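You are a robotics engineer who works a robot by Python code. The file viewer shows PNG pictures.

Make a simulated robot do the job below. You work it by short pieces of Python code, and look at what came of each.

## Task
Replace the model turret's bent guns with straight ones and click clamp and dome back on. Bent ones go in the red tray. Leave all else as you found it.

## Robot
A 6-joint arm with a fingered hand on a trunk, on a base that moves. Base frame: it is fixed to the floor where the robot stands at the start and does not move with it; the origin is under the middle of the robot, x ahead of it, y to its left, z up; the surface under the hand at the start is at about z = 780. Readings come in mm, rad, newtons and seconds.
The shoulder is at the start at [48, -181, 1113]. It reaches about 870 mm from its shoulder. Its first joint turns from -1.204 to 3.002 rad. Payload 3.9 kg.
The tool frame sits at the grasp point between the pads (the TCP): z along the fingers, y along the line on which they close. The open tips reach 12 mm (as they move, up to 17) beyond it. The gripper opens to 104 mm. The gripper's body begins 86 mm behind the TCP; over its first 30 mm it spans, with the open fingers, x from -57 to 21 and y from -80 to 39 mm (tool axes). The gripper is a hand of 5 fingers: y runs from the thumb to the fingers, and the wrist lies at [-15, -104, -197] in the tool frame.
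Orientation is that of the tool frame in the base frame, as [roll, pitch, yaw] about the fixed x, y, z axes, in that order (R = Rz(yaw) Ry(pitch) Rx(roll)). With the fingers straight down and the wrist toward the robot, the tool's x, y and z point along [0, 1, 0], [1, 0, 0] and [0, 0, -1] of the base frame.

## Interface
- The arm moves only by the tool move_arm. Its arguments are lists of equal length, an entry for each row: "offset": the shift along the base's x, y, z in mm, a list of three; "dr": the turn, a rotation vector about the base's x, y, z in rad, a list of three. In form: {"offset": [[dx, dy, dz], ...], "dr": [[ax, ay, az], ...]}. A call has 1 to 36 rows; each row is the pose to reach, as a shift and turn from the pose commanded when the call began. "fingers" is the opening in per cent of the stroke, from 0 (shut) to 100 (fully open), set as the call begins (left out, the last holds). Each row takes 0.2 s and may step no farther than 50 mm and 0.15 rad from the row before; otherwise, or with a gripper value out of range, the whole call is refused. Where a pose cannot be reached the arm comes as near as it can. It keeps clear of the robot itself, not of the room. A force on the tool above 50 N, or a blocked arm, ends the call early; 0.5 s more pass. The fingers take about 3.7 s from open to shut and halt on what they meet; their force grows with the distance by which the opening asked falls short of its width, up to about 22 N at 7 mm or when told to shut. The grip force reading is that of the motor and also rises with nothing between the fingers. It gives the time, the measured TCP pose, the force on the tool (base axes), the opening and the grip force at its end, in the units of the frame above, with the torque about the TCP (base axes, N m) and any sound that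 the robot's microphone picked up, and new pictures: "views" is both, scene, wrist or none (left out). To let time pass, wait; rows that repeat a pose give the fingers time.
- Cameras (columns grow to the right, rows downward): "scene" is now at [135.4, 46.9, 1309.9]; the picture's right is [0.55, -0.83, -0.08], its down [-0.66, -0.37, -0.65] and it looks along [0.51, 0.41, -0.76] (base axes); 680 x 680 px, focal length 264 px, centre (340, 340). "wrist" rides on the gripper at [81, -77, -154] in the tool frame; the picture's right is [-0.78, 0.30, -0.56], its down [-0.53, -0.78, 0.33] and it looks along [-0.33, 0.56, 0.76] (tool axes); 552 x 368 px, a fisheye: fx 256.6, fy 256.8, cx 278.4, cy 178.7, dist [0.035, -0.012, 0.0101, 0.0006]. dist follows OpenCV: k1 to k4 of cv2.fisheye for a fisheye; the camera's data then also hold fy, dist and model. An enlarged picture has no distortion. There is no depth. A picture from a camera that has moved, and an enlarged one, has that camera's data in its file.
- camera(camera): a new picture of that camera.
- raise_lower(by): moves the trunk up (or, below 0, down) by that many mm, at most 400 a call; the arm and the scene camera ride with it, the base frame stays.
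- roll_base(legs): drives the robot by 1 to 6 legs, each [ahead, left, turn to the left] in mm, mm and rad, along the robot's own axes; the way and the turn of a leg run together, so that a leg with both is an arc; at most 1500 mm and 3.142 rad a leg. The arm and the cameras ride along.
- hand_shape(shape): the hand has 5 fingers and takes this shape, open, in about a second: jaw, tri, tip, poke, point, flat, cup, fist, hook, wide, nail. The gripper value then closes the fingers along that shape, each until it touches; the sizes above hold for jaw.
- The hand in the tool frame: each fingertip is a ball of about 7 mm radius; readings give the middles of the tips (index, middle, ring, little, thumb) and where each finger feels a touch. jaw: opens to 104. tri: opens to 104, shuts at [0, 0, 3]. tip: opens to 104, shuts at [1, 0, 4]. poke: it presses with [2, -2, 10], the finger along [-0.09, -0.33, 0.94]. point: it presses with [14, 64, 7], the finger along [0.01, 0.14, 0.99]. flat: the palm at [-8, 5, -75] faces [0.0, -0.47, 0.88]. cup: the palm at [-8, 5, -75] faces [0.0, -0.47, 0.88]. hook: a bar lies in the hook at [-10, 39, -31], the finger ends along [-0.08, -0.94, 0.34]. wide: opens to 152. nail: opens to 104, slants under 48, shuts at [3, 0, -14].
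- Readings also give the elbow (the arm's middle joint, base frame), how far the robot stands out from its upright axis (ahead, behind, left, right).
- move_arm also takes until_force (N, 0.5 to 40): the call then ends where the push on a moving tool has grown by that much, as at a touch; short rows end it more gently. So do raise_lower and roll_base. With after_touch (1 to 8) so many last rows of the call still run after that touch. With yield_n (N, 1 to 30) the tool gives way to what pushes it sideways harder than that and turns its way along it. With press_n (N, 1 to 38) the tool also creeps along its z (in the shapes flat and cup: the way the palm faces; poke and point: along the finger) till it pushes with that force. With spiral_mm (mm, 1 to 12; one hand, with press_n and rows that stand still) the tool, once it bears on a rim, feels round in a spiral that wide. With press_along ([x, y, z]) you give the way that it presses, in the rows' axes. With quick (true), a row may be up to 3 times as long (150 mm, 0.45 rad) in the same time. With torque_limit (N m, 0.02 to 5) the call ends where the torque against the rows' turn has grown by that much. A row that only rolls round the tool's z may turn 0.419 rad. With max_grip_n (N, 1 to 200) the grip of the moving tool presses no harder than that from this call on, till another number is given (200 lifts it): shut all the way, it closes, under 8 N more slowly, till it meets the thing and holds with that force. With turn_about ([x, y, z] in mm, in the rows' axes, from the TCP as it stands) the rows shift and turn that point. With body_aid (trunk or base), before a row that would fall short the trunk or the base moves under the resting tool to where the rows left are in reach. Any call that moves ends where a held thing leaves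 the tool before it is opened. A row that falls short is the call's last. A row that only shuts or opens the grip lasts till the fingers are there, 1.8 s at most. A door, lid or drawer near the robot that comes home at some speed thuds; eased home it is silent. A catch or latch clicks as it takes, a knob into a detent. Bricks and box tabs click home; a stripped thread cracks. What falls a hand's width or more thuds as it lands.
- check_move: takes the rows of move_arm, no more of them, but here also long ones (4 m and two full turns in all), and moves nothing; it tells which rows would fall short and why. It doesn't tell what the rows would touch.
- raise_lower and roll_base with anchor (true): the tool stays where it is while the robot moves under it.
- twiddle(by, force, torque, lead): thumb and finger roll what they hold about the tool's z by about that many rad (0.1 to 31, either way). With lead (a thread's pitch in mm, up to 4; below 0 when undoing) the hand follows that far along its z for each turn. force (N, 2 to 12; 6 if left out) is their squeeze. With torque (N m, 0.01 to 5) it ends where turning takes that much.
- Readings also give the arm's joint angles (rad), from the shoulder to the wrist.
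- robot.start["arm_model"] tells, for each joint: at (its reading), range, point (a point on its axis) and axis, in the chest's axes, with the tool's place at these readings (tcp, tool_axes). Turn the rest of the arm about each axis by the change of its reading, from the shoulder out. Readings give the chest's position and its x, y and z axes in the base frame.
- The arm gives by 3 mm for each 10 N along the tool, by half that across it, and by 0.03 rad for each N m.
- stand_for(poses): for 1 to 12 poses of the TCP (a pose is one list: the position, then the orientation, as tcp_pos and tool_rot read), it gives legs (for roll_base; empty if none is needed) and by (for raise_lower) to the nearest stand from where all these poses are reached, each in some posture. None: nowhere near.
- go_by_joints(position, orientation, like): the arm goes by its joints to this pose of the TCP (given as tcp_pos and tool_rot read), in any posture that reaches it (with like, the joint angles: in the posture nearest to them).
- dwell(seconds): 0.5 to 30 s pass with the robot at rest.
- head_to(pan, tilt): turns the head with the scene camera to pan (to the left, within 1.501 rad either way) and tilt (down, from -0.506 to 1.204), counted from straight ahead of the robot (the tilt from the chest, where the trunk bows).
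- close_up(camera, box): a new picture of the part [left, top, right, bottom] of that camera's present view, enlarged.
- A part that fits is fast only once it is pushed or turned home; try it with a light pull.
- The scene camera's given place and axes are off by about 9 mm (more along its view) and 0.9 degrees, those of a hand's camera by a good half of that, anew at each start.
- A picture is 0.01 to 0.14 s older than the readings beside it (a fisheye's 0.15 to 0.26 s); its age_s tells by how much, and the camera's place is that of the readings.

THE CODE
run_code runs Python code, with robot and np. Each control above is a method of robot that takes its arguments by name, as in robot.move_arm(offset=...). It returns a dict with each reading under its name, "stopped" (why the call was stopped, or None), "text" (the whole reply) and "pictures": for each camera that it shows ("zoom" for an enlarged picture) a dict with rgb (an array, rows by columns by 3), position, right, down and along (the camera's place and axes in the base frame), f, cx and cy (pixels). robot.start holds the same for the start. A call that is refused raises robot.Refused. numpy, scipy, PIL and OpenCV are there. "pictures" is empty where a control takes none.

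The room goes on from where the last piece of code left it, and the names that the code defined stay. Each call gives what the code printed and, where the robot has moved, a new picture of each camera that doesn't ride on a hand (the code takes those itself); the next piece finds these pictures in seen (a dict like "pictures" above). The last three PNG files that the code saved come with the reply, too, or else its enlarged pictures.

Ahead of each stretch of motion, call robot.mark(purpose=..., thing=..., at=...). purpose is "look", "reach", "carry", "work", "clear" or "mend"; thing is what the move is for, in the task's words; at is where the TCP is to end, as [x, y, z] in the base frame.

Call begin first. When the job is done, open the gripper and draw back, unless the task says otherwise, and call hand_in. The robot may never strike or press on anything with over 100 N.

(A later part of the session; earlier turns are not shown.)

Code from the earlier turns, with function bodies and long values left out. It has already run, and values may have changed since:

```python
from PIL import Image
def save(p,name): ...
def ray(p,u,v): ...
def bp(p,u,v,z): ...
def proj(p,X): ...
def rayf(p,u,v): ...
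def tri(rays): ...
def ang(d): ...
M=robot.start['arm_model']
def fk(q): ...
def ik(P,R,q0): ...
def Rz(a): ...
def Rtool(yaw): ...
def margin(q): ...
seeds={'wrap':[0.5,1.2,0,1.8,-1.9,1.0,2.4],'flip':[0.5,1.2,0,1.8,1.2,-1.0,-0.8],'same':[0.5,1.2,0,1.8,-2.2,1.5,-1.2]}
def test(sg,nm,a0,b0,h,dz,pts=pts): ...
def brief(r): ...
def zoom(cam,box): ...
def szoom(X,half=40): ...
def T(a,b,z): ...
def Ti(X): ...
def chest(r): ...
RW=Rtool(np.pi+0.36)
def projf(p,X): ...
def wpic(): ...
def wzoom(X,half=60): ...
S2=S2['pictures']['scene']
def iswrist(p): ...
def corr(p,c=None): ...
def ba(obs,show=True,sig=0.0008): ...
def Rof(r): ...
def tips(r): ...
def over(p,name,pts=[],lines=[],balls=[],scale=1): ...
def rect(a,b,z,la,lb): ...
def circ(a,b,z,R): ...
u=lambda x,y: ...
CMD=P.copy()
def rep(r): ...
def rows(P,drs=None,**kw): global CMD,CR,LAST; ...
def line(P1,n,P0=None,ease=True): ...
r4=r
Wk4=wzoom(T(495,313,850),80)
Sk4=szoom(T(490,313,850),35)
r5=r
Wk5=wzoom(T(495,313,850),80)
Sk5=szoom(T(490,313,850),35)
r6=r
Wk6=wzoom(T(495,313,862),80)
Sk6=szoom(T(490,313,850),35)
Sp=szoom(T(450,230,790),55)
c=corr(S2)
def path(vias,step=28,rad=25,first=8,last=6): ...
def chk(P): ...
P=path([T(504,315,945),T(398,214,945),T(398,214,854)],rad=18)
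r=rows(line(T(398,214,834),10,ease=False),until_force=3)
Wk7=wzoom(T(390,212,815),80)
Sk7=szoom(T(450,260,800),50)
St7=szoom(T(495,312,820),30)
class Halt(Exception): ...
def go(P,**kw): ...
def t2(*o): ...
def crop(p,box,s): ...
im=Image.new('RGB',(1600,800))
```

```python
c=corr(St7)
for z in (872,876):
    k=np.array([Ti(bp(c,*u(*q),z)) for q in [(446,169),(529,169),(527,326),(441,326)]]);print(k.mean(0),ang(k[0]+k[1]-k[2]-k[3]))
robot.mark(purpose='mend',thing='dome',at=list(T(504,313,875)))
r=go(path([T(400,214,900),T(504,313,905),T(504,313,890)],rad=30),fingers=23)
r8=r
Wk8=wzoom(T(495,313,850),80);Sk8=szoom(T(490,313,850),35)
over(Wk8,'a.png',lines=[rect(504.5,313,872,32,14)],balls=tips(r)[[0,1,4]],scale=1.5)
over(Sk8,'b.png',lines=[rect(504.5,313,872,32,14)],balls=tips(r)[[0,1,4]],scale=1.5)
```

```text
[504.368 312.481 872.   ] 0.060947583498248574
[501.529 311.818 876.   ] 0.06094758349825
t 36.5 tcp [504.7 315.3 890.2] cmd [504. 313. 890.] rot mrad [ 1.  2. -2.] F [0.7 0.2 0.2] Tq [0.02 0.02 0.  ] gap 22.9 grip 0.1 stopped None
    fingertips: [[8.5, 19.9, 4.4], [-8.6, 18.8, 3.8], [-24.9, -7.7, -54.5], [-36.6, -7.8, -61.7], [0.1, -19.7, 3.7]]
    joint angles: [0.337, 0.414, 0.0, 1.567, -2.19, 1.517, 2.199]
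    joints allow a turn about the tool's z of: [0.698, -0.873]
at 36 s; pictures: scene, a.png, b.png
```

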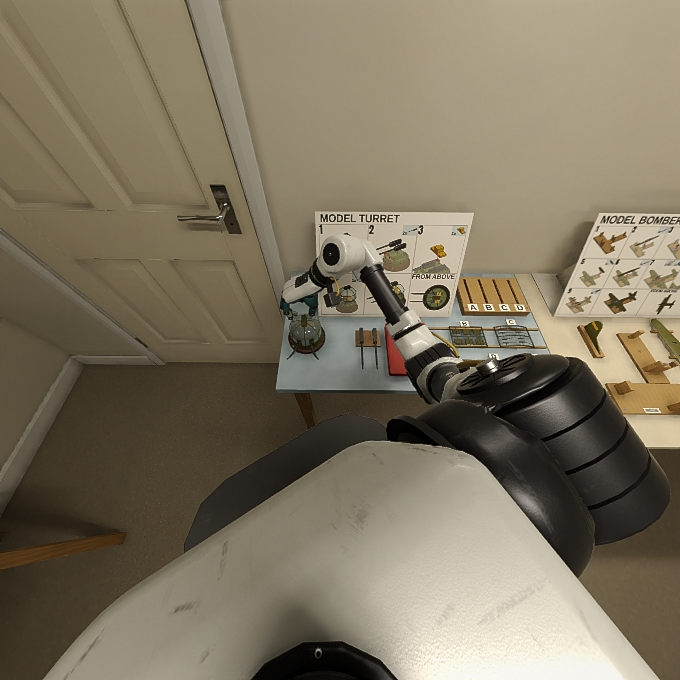

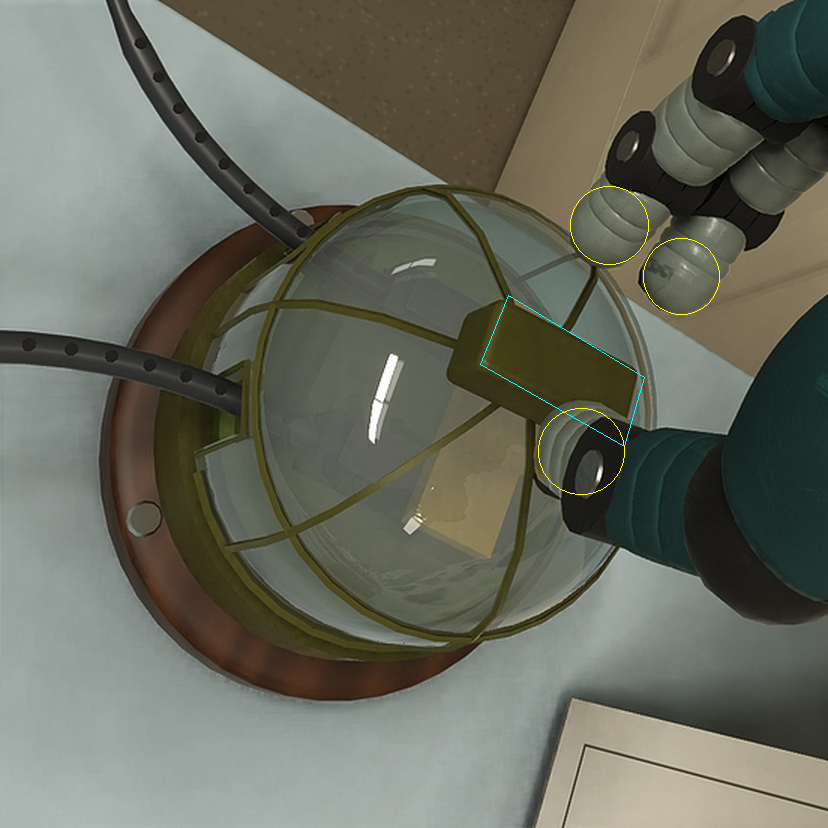

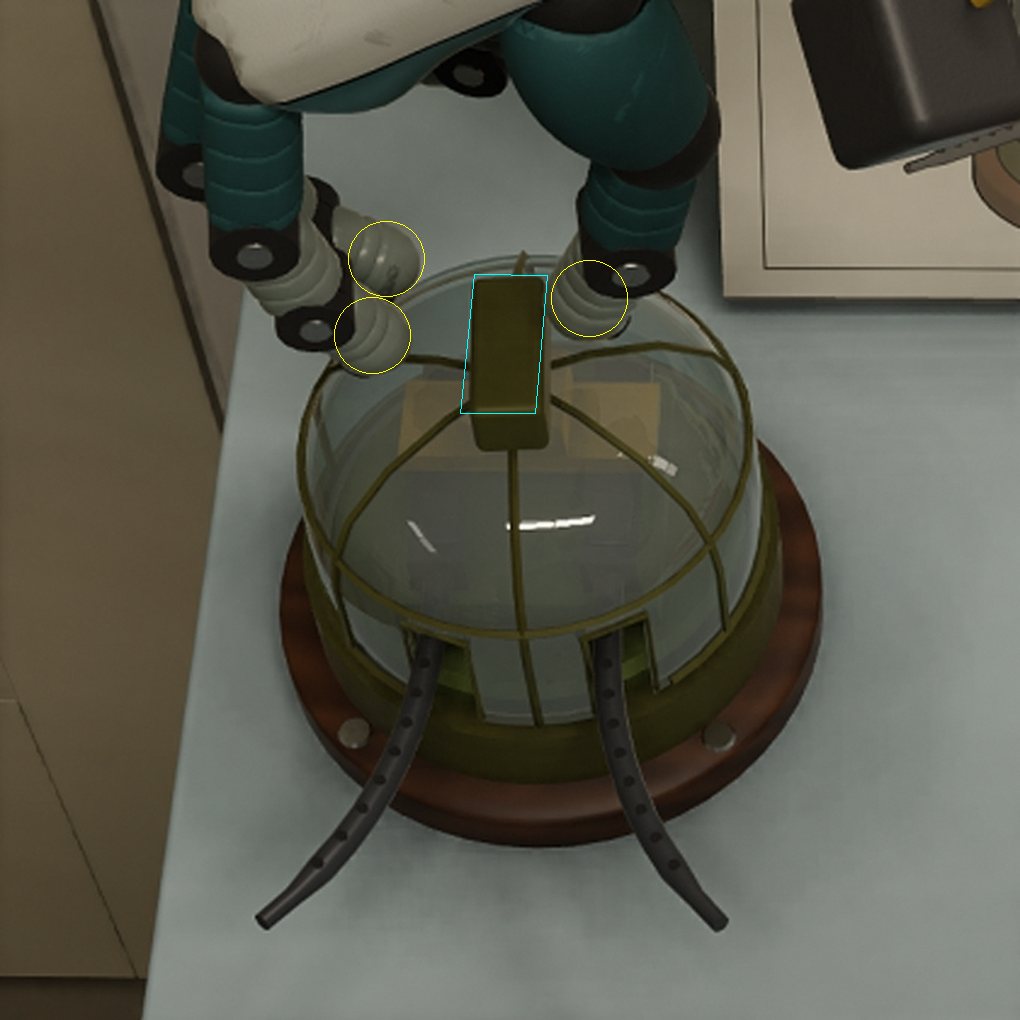

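```python
CMD=T(504.6,315.1,890.1)
P=line(T(504.5,312.3,875),3,ease=False);P+=line(T(504.5,312.3,869),5,P0=P[-1],ease=False)
r=rows(P,until_force=2)
r9=r
Wk9=wzoom(T(500,313,868),45);Sk9=szoom(T(500,313,868),22)
over(Wk9,'a.png',lines=[rect(504.5,312.5,872,32,14)],balls=tips(r)[[0,1,4]],scale=1.5)
over(Sk9,'b.png',lines=[rect(504.5,312.5,872,32,14)],balls=tips(r)[[0,1,4]],scale=1.5)
```

```text
t 38.4 tcp [503.3 311.7 873.8] cmd [503.3 311.7 873.8] rot mrad [-1.  2. -2.] F [-0.2  1.   0.1] Tq [ 0.04  0.   -0.01] gap 23.3 grip 0.0 stopped stopped in row 7: the force on the tool changed by as much as was asked; the commanded pose now lies on the row's line, as far along as the tool got
    fingertips: [[8.5, 19.9, 4.4], [-8.6, 18.8, 3.8], [-24.9, -7.7, -54.5], [-36.6, -7.8, -61.7], [0.1, -19.7, 3.7]]
    touch: [-, -, -, -, [1.6, -15.9, 9.1]]
    joint angles: [0.312, 0.41, 0.0, 1.541, -2.192, 1.48, 2.166]
    joints allow a turn about the tool's z of: [0.698, -0.873]
    heard: snap
    stopped in row 7: the force on the tool changed by as much as was asked; the commanded pose now lies on the row's line, as far along as the tool got
at 38 s; pictures: scene, a.png, b.png
```

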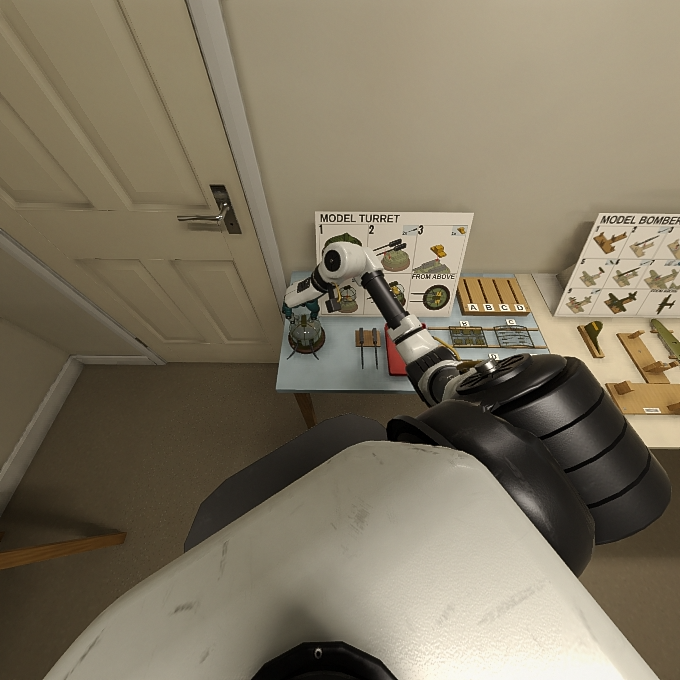

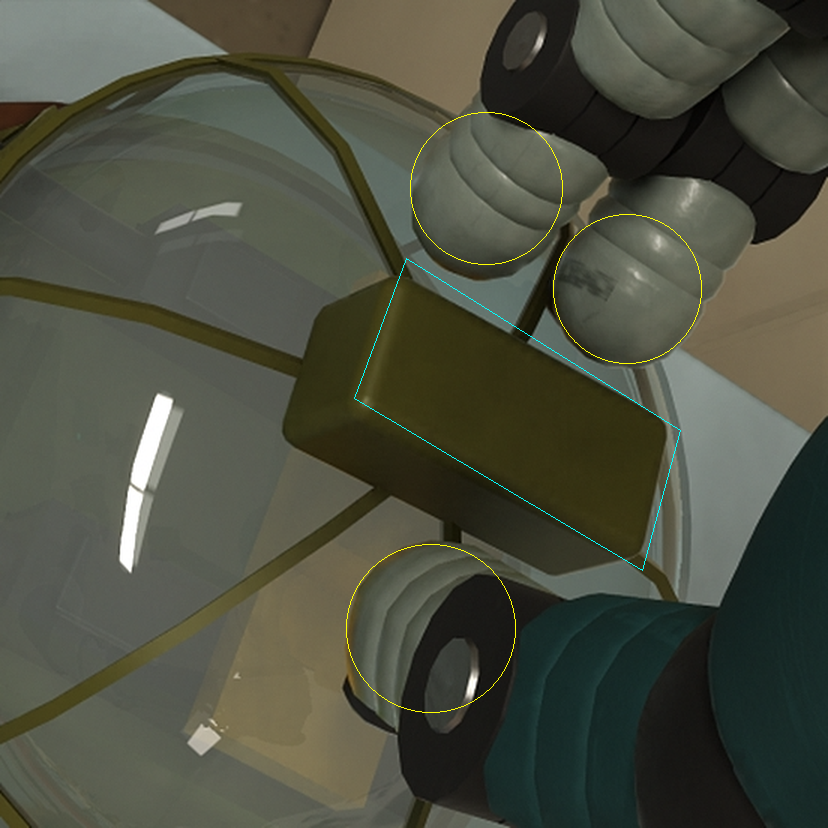

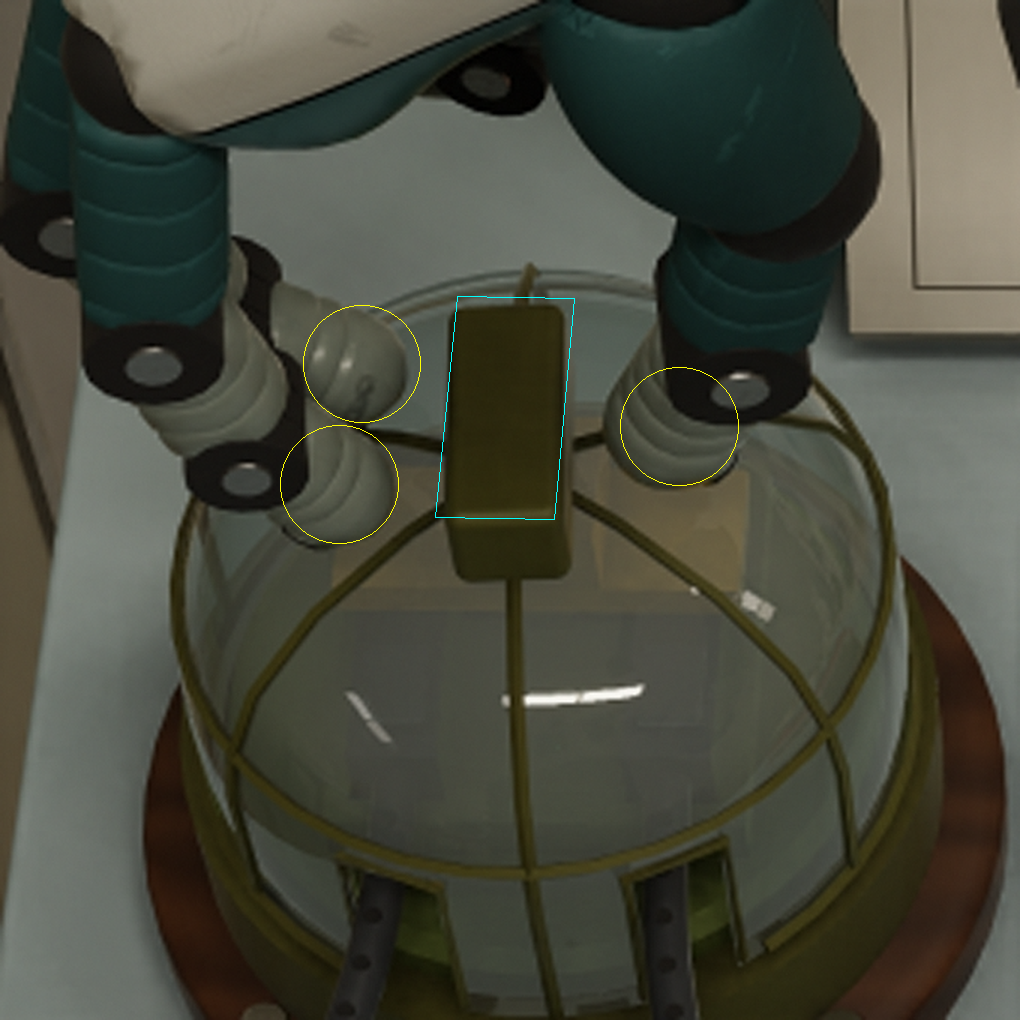

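```python
cp,ca=chest(r)
qn=np.array(r['joint angles'])
def follow(q,P0,y0,P1,y1,cp,ca,n=10):
    mm=9
    for s in np.linspace(0,1,n):
        q,e=ik(ca.T@(P0+(P1-P0)*s-cp),ca.T@Rtool(np.pi+.36+y0+(y1-y0)*s),q);mm=min(mm,margin(q) if e<1 else -e)
    return q,round(mm,2)
L=[(504,312,900),(504,312,850),(504,312,945),(398,210,945),(398,210,840),(515,205,790)]
for da,db in [(0,0),(30,0),(30,80),(30,150)]:
  print('shift',da,db)
  c2=cp+T(da,db,0)
  q,mm=follow(qn,T(*L[0]),0,T(*L[0]),np.pi/2,c2,ca);print('wrap -A',q,mm)
  for p0,p1 in zip(L,L[1:]):
    q,mm=follow(q,T(*p0),np.pi/2,T(*p1),np.pi/2,c2,ca,3);print('   ',p1,q,mm)
for nm,sd in (('now',M['at']),('flip',[0.3,0.8,0,2,1.2,-1.4,0.5])):
    q=sd
    for p in L:
        q,e=ik(ca.T@(T(*p)-cp),ca.T@Rtool(np.pi/2+.36),q);print(nm,'+A',p,q,round(e,1),round(margin(q),2))
q=seeds['flip']
for p in [(495,330,835),(495,330,890),(495,110,890),(495,110,805),(490,10,800)]:
    q,e=ik(ca.T@(T(*p)-cp),ca.T@RW,q);print('flip +B',p,q,round(e,1),round(margin(q),2))
```

```text
shift 0 0
wrap -A [ 1.226  0.162  0.     0.035 -2.851  1.998  0.396] -56.94
    (504, 312, 850) [ 1.153  0.161  0.     0.035 -2.843  1.887  0.37 ] -41.34
    (504, 312, 945) [ 1.286  0.157  0.     0.035 -2.848  2.007  0.439] -55.79
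    (398, 210, 945) [ 1.123  0.222  0.     0.035 -2.854  2.007  0.407] -169.28
    (398, 210, 840) [ 0.989  0.236  0.     0.035 -2.842  2.007  0.287] -169.28
    (515, 205, 790) [ 1.027  0.327  0.     0.035 -2.842  1.824  0.171] -112.16
shift 30 0
wrap -A [ 0.488  0.284  0.     1.31  -2.298  2.007  0.791] -80.29
    (504, 312, 850) [ 1.016  0.137  0.     0.264 -2.8    2.007  0.442] -80.29
    (504, 312, 945) [ 1.262  0.126  0.     0.035 -2.84   2.007  0.479] -76.15
    (398, 210, 945) [ 1.088  0.185  0.     0.035 -2.848  2.007  0.448] -188.4
    (398, 210, 840) [ 0.955  0.205  0.     0.035 -2.838  2.007  0.316] -188.4
    (515, 205, 790) [ 1.002  0.308  0.     0.035 -2.838  1.858  0.188] -128.86
shift 30 80
wrap -A [ 0.308  0.532  0.     1.527 -2.055  2.007  0.814] -74.21
    (504, 312, 850) [ 0.342  0.437  0.     1.361 -2.249  2.007  0.677] -74.21
    (504, 312, 945) [ 0.311  0.615  0.     1.633 -1.898  2.007  0.931] -84.51
    (398, 210, 945) [-0.001  0.917  0.     1.948 -1.615  2.007  1.076] -84.51
    (398, 210, 840) [-0.053  0.691  0.     1.753 -1.968  2.007  0.821] -32.65
    (515, 205, 790) [ 0.293  0.571  0.     1.181 -2.303  2.007  0.43 ] -28.65
shift 30 150
wrap -A [ 0.207  0.726  0.     1.58  -1.917  2.007  0.779] -59.86
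    (504, 312, 850) [ 0.227  0.62   0.     1.445 -2.098  2.007  0.653] -59.86
    (504, 312, 945) [ 0.216  0.817  0.     1.668 -1.768  2.007  0.881] -66.94
    (398, 210, 945) [-0.092  1.09   0.     1.885 -1.544  2.007  0.961] -66.94
    (398, 210, 840) [-0.123  0.846  0.     1.702 -1.885  2.007  0.739] -3.46
    (515, 205, 790) [ 0.215  0.709  0.     1.172 -2.215  2.007  0.35 ] -15.54
now +A (504, 312, 900) [ 0.201  0.393  0.     1.992 -2.862  1.593 -2.509] 52.3 0.0
now +A (504, 312, 850) [ 0.135  0.372  0.     1.886 -2.862  1.429 -2.542] 57.2 0.0
now +A (504, 312, 945) [ 0.279  0.403  0.     2.066 -2.862  1.738 -2.494] 47.8 0.0
now +A (398, 210, 945) [-0.04   0.635  0.     2.513 -2.862  1.886 -2.222] 14.9 0.0
now +A (398, 210, 840) [-0.255  0.626  0.     2.278 -2.862  1.463 -2.243] 37.0 0.0
now +A (515, 205, 790) [-0.048  0.561  0.     1.842 -2.862  1.226 -2.443] 27.2 0.0
flip +A (504, 312, 900) [ 0.203 -0.386  0.     1.865 -0.682 -1.429  0.392] 0.0 0.02
flip +A (504, 312, 850) [ 0.14  -0.348  0.     1.769 -0.658 -1.3    0.48 ] 0.0 0.05
flip +A (504, 312, 945) [ 0.284 -0.401  0.     1.929 -0.695 -1.558  0.322] 2.5 0.0
flip +A (398, 210, 945) [-0.053 -0.401  0.     2.43  -0.589 -1.668  0.128] 15.5 0.0
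flip +A (398, 210, 840) [-0.292 -0.401  0.     2.197 -0.59  -1.227  0.323] 1.6 0.0
flip +A (515, 205, 790) [-0.045 -0.019  0.     1.826 -0.362 -1.211  0.581] 0.0 0.38
flip +B (495, 330, 835) [ 0.268  0.073  0.     1.764  0.61  -1.617 -0.866] 0.0 0.39
flip +B (495, 330, 890) [ 0.318  0.085  0.     1.881  0.634 -1.754 -0.769] 0.0 0.25
flip +B (495, 110, 890) [-0.342  1.328  0.     2.057  1.617 -0.832 -0.738] 0.0 0.46
flip +B (495, 110, 805) [-0.2    0.881  0.     1.869  1.35  -1.109 -0.912] 0.0 0.64
flip +B (490, 10, 800) [-0.516  1.306  0.     1.755  1.91  -0.746 -1.257] 0.0 0.64
at 38 s; pictures: none, as the robot has not moved
```

```python
robot.mark(purpose='mend',thing='dome',at=list(CMD))
r=rows([CMD]*2,fingers=0,max_grip_n=8,press_n=1.5)
r10=r
WBOX=[228,166,318,256]
Wk10=zoom('wrist',WBOX);Sk10=szoom(T(500,313,868),22)
over(Wk10,'a.png',balls=tips(r)[[0,1,4]],scale=1.5)
over(Sk10,'b.png',balls=tips(r)[[0,1,4]],scale=1.5)
```

```text
t 40.5 tcp [503.5 313.6 876.9] cmd [503.5 313.6 876.9] rot mrad [ 9.  4. -2.] F [-0.1  6.2  1.6] Tq [ 0.09  0.   -0.03] gap 6.9 grip 8.0 stopped None
    mean force: [-2.1, 5.38, 2.06]
    fingertips: [[8.4, 7.7, 5.3], [-8.6, 12.5, 5.8], [-24.2, -7.6, -62.0], [-35.9, -7.1, -66.5], [-0.2, -15.6, 3.7]]
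    touch: [[9.3, 3.9, 5.1], [-5.2, 10.0, 12.6], -, -, [0.1, -11.2, 2.8]]
    joint angles: [0.314, 0.41, 0.0, 1.546, -2.185, 1.482, 2.171]
    joints allow a turn about the tool's z of: [0.698, -0.873]
at 41 s; pictures: scene, a.png, b.png
```

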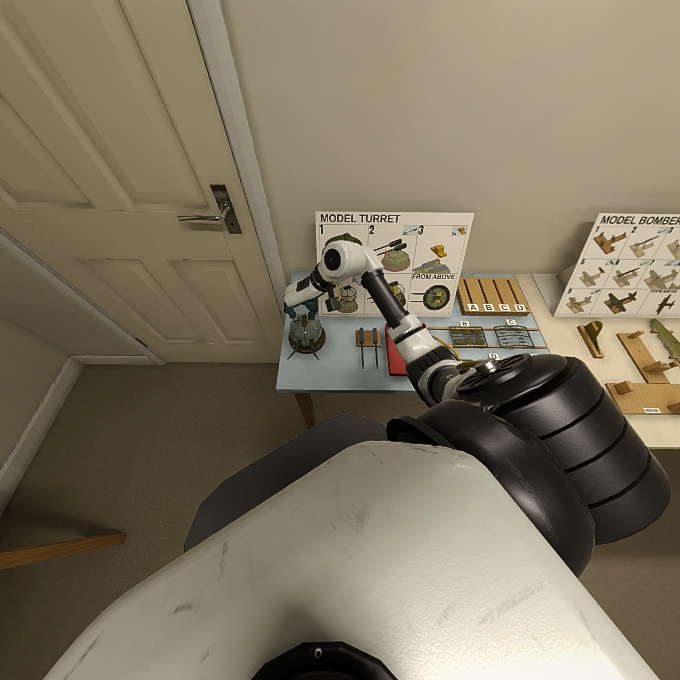

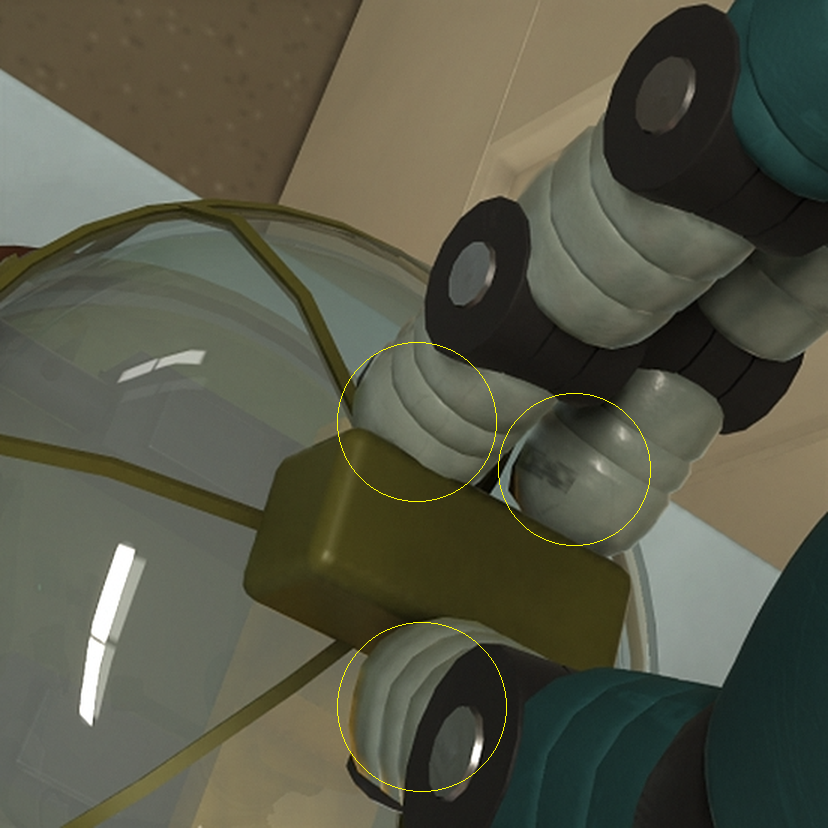

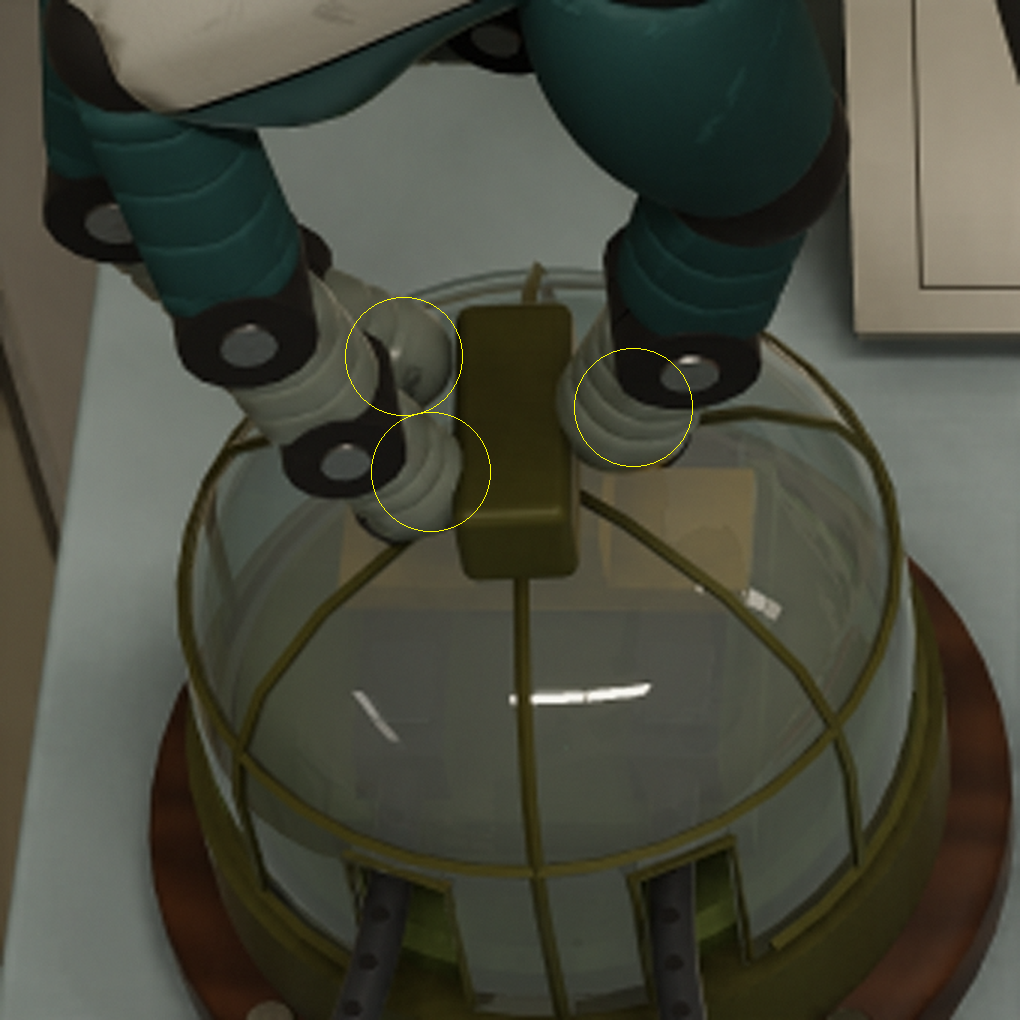

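```python
CMD=T(503.3,311.7,875.5)
robot.mark(purpose='work',thing='dome',at=list(T(503.3,314.5,887)))
P=line(T(503.3,314.5,877.5),3,ease=False);P+=line(T(503.3,314.5,887),7,P0=P[-1],ease=False)
r=go(P)
r11=r
Wk11=zoom('wrist',WBOX)
r=robot.dwell(seconds=1.5);rep(r)
Wk12=zoom('wrist',WBOX);Sk12=szoom(T(495,313,855),30)
over(Wk11,'a.png',scale=1.5);over(Wk12,'b.png',scale=1.5)
over(Sk12,'c.png',scale=1.5)
```

```text
t 42.9 tcp [503.6 314.6 887.2] cmd [503.3 314.5 887. ] rot mrad [ 3.  2. -2.] F [-0.6  0.1  0.2] Tq [-0.02  0.02  0.02] gap 7.9 grip 8.3 stopped None
    fingertips: [[7.4, 5.4, 3.5], [-9.5, 8.5, 3.9], [-25.1, -4.9, -65.2], [-37.3, -5.1, -69.0], [-0.7, -18.4, 2.4]]
    touch: [[8.8, 1.0, 4.5], [-10.2, 3.6, 4.0], -, -, [-0.4, -11.8, 2.6]]
    joint angles: [0.33, 0.41, 0.0, 1.564, -2.194, 1.508, 2.194]
    joints allow a turn about the tool's z of: [0.698, -0.873]
    heard: pop
t 44.4 tcp [503.8 314.2 887.4] cmd [503.3 314.5 887. ] rot mrad [ 3.  2. -2.] F [0.5 0.2 0. ] Tq [ 0.03 -0.01 -0.03] gap 7.9 grip 7.8 stopped None
    mean force: [0.05, 0.39, -0.69]
    fingertips: [[7.4, 5.4, 3.5], [-9.5, 8.5, 3.9], [-25.1, -4.9, -65.2], [-37.3, -5.1, -69.0], [-0.7, -18.4, 2.4]]
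    touch: [[7.9, 1.0, 3.3], [-10.2, 3.3, 3.4], -, -, [-1.0, -12.9, 3.0]]
    joint angles: [0.332, 0.412, 0.0, 1.564, -2.192, 1.508, 2.194]
at 44 s; pictures: scene, a.png, b.png, c.png
```

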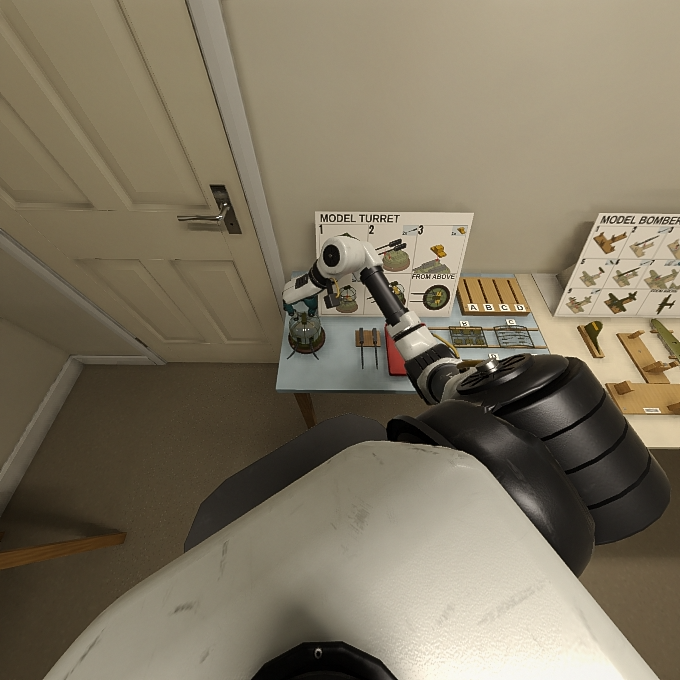

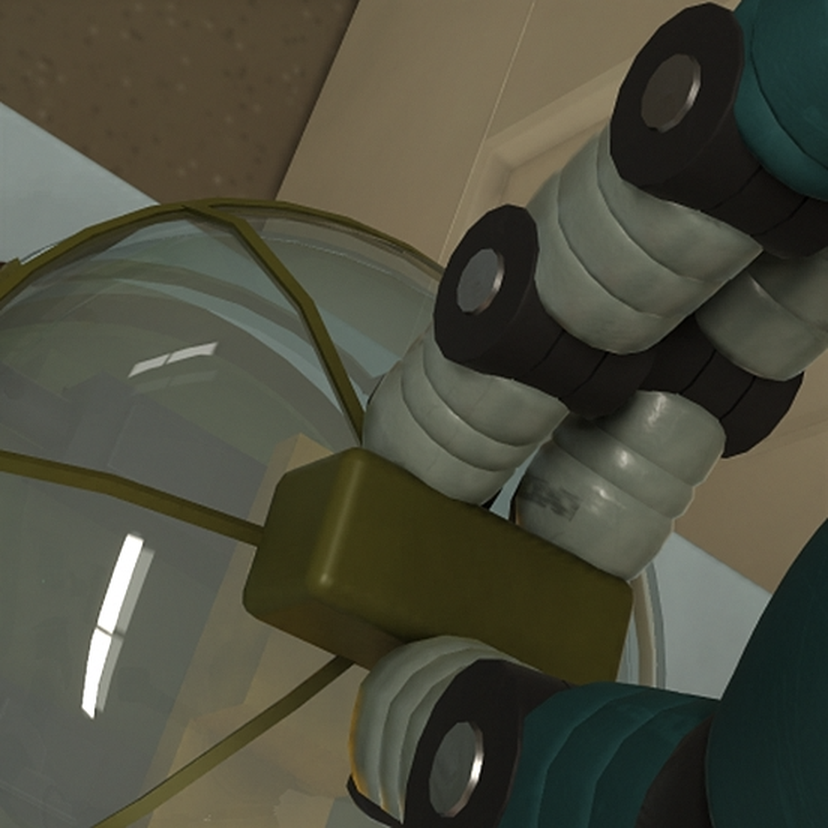

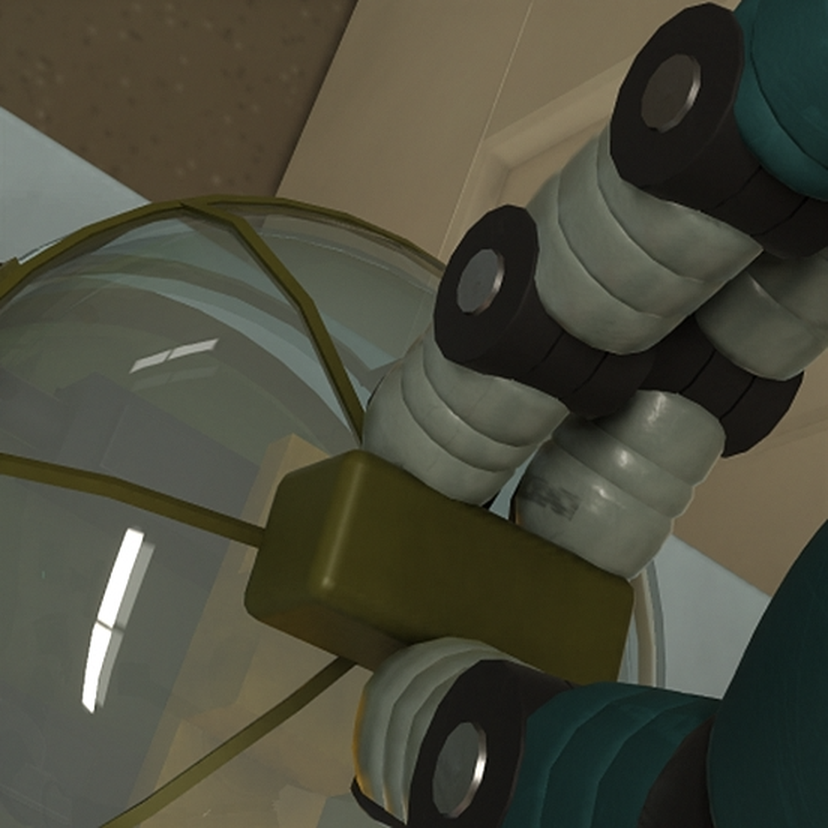

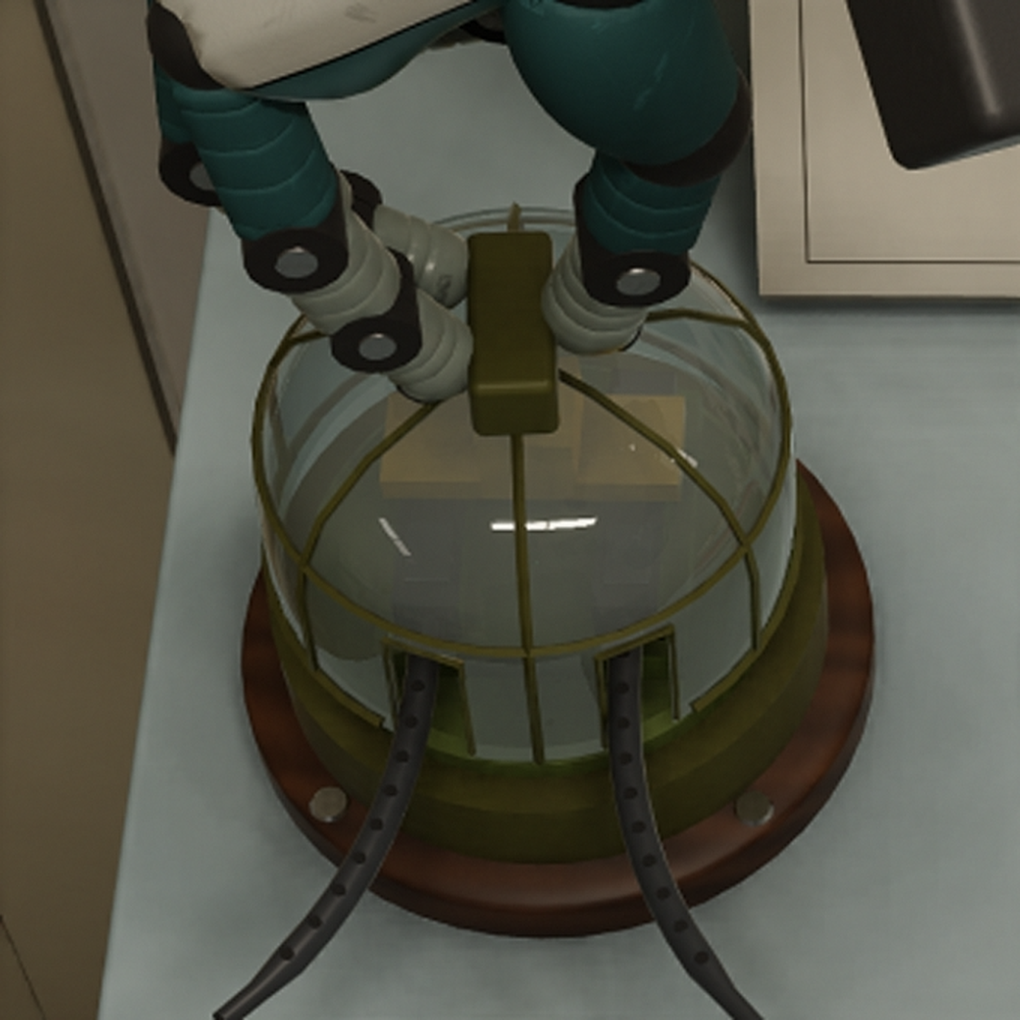

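```python
robot.mark(purpose='carry',thing='dome',at=list(T(503.3,314.5,936)))
P=line(T(503.3,314.5,936),11,ease=False)
drs=[[0,0,-0.05*min(1,(i+1)/2)] for i in range(len(P))]
r=rows(P,drs=drs,until_force=3)
r13=r
Wk13=zoom('wrist',WBOX);Sk13=szoom(T(495,313,865),38);Wt13=wzoom(T(495,313,880),85)
over(Wk13,'a.png',scale=1.5);over(Wt13,'b.png',scale=1.5)
over(Sk13,'c.png',scale=1.5)
```

```text
t 47.1 tcp [504.1 314.8 936.9] cmd [503.3 314.5 936. ] rot mrad [  3.  -0. -50.] F [-0.7  0.2 -0.1] Tq [ 0.    0.06 -0.01] gap 8.6 grip 8.3 stopped None
    fingertips: [[7.4, 5.4, 3.5], [-9.1, 10.5, 4.8], [-25.1, -4.9, -65.2], [-37.3, -5.1, -69.0], [-0.9, -17.0, 2.0]]
    touch: [[8.2, 2.2, 4.0], [-9.5, 4.0, 3.9], -, -, [-0.9, -10.8, 3.4]]
    joint angles: [0.38, 0.445, 0.0, 1.665, -2.18, 1.583, 2.34]
    joints allow a turn about the tool's z of: [0.524, -0.698]
at 47 s; pictures: scene, a.png, b.png, c.png
```

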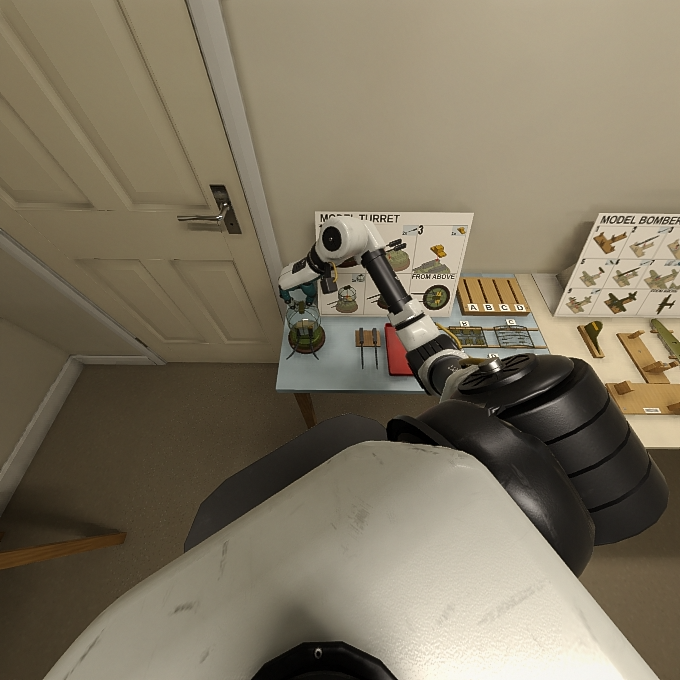

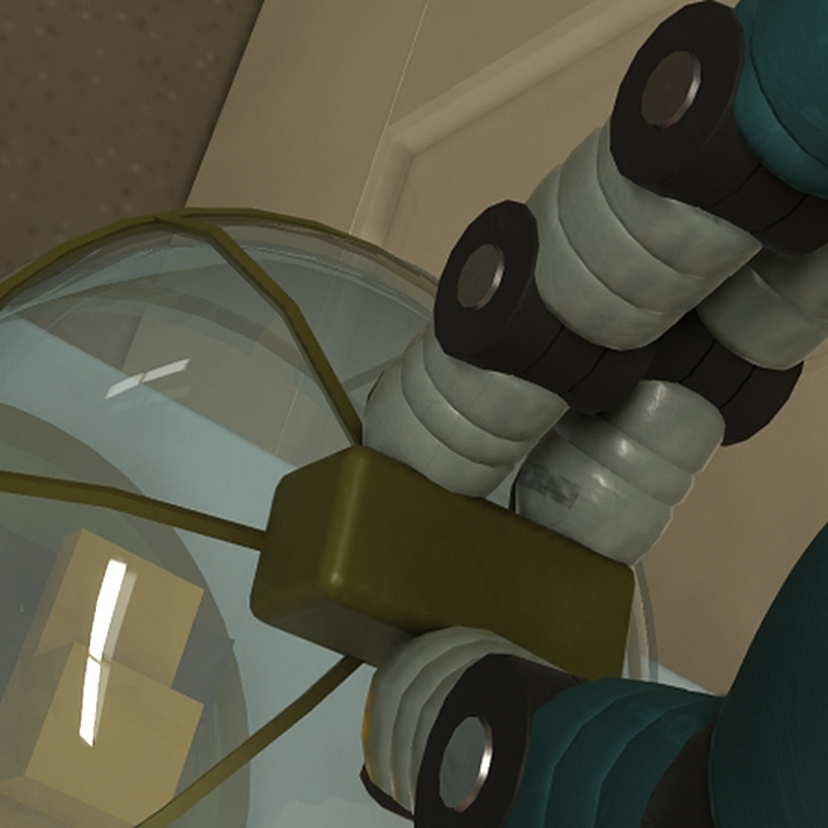

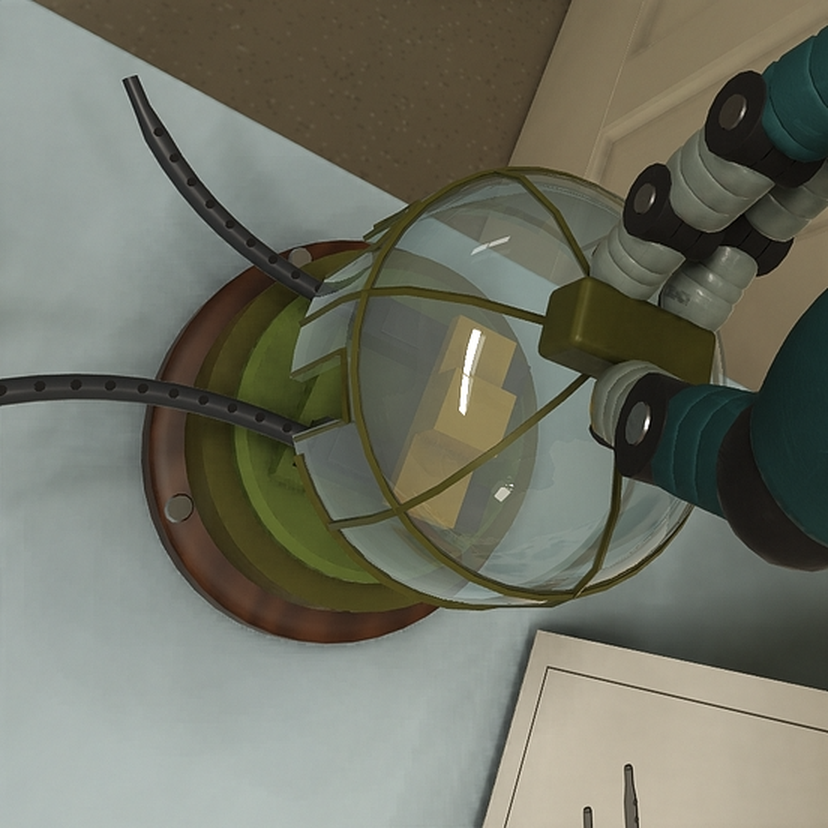

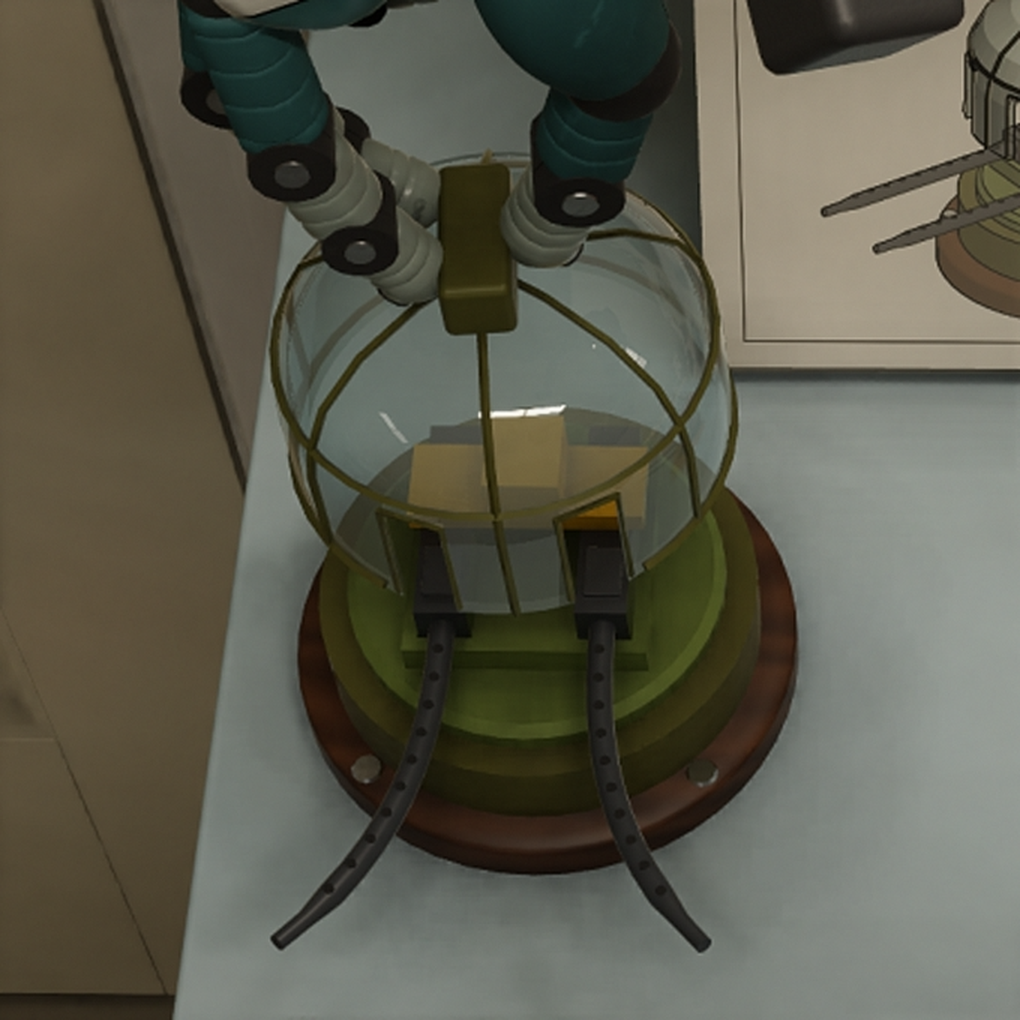

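```python
robot.mark(purpose='carry',thing='dome',at=list(T(398,216,845)))
r=go(path([T(398,216,936),T(398,216,857)],rad=25,step=22,first=6,last=6))
r=rows(line(T(398,216,839),10,ease=False),until_force=2)
r14=r
Wk14=wzoom(T(390,212,820),80);Sk14=szoom(T(450,260,800),50)
over(Wk14,'a.png',scale=1.5)
over(Sk14,'b.png',scale=1.5)
St14=szoom(T(500,312,825),24);over(St14,'c.png',scale=1.5)
```

```text
t 50.6 tcp [398.  216.2 856. ] cmd [398. 216. 857.] rot mrad [  5.  -0. -50.] F [-0.1 -0.7 -0.1] Tq [-0.02  0.02 -0.03] gap 7.8 grip 8.4 stopped None
    fingertips: [[8.9, 6.9, 4.1], [-8.8, 8.9, 5.0], [-25.1, -4.9, -65.2], [-37.3, -5.1, -69.0], [-0.5, -17.1, 2.9]]
    touch: [[7.7, 2.3, 3.5], [-9.2, 3.2, 5.5], -, -, [0.2, -12.2, 3.7]]
    joint angles: [-0.19, 0.763, 0.0, 1.946, -1.957, 1.152, 2.353]
    joints allow a turn about the tool's z of: [0.349, -1.047]
t 52.7 tcp [399.4 216.6 846.9] cmd [399.4 216.6 846.9] rot mrad [  5.  -0. -50.] F [-0.4  1.  -0.3] Tq [ 0.01 -0.01 -0.04] gap 7.9 grip 8.0 stopped stopped in row 8: the force on the tool changed by as much as was asked; the commanded pose now lies on the row's line, as far along as the tool got
    fingertips: [[8.9, 6.9, 4.1], [-8.8, 8.9, 5.0], [-25.1, -4.9, -65.2], [-37.3, -5.1, -69.0], [-0.5, -17.1, 2.9]]
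    touch: [[7.8, 1.4, 4.3], [-9.1, 2.8, 4.7], -, -, [-0.4, -12.1, 3.2]]
    joint angles: [-0.192, 0.737, 0.0, 1.923, -1.97, 1.15, 2.325]
    joints allow a turn about the tool's z of: [0.349, -1.047]
    stopped in row 8: the force on the tool changed by as much as was asked; the commanded pose now lies on the row's line, as far along as the tool got
at 53 s; pictures: scene, a.png, b.png, c.png
```

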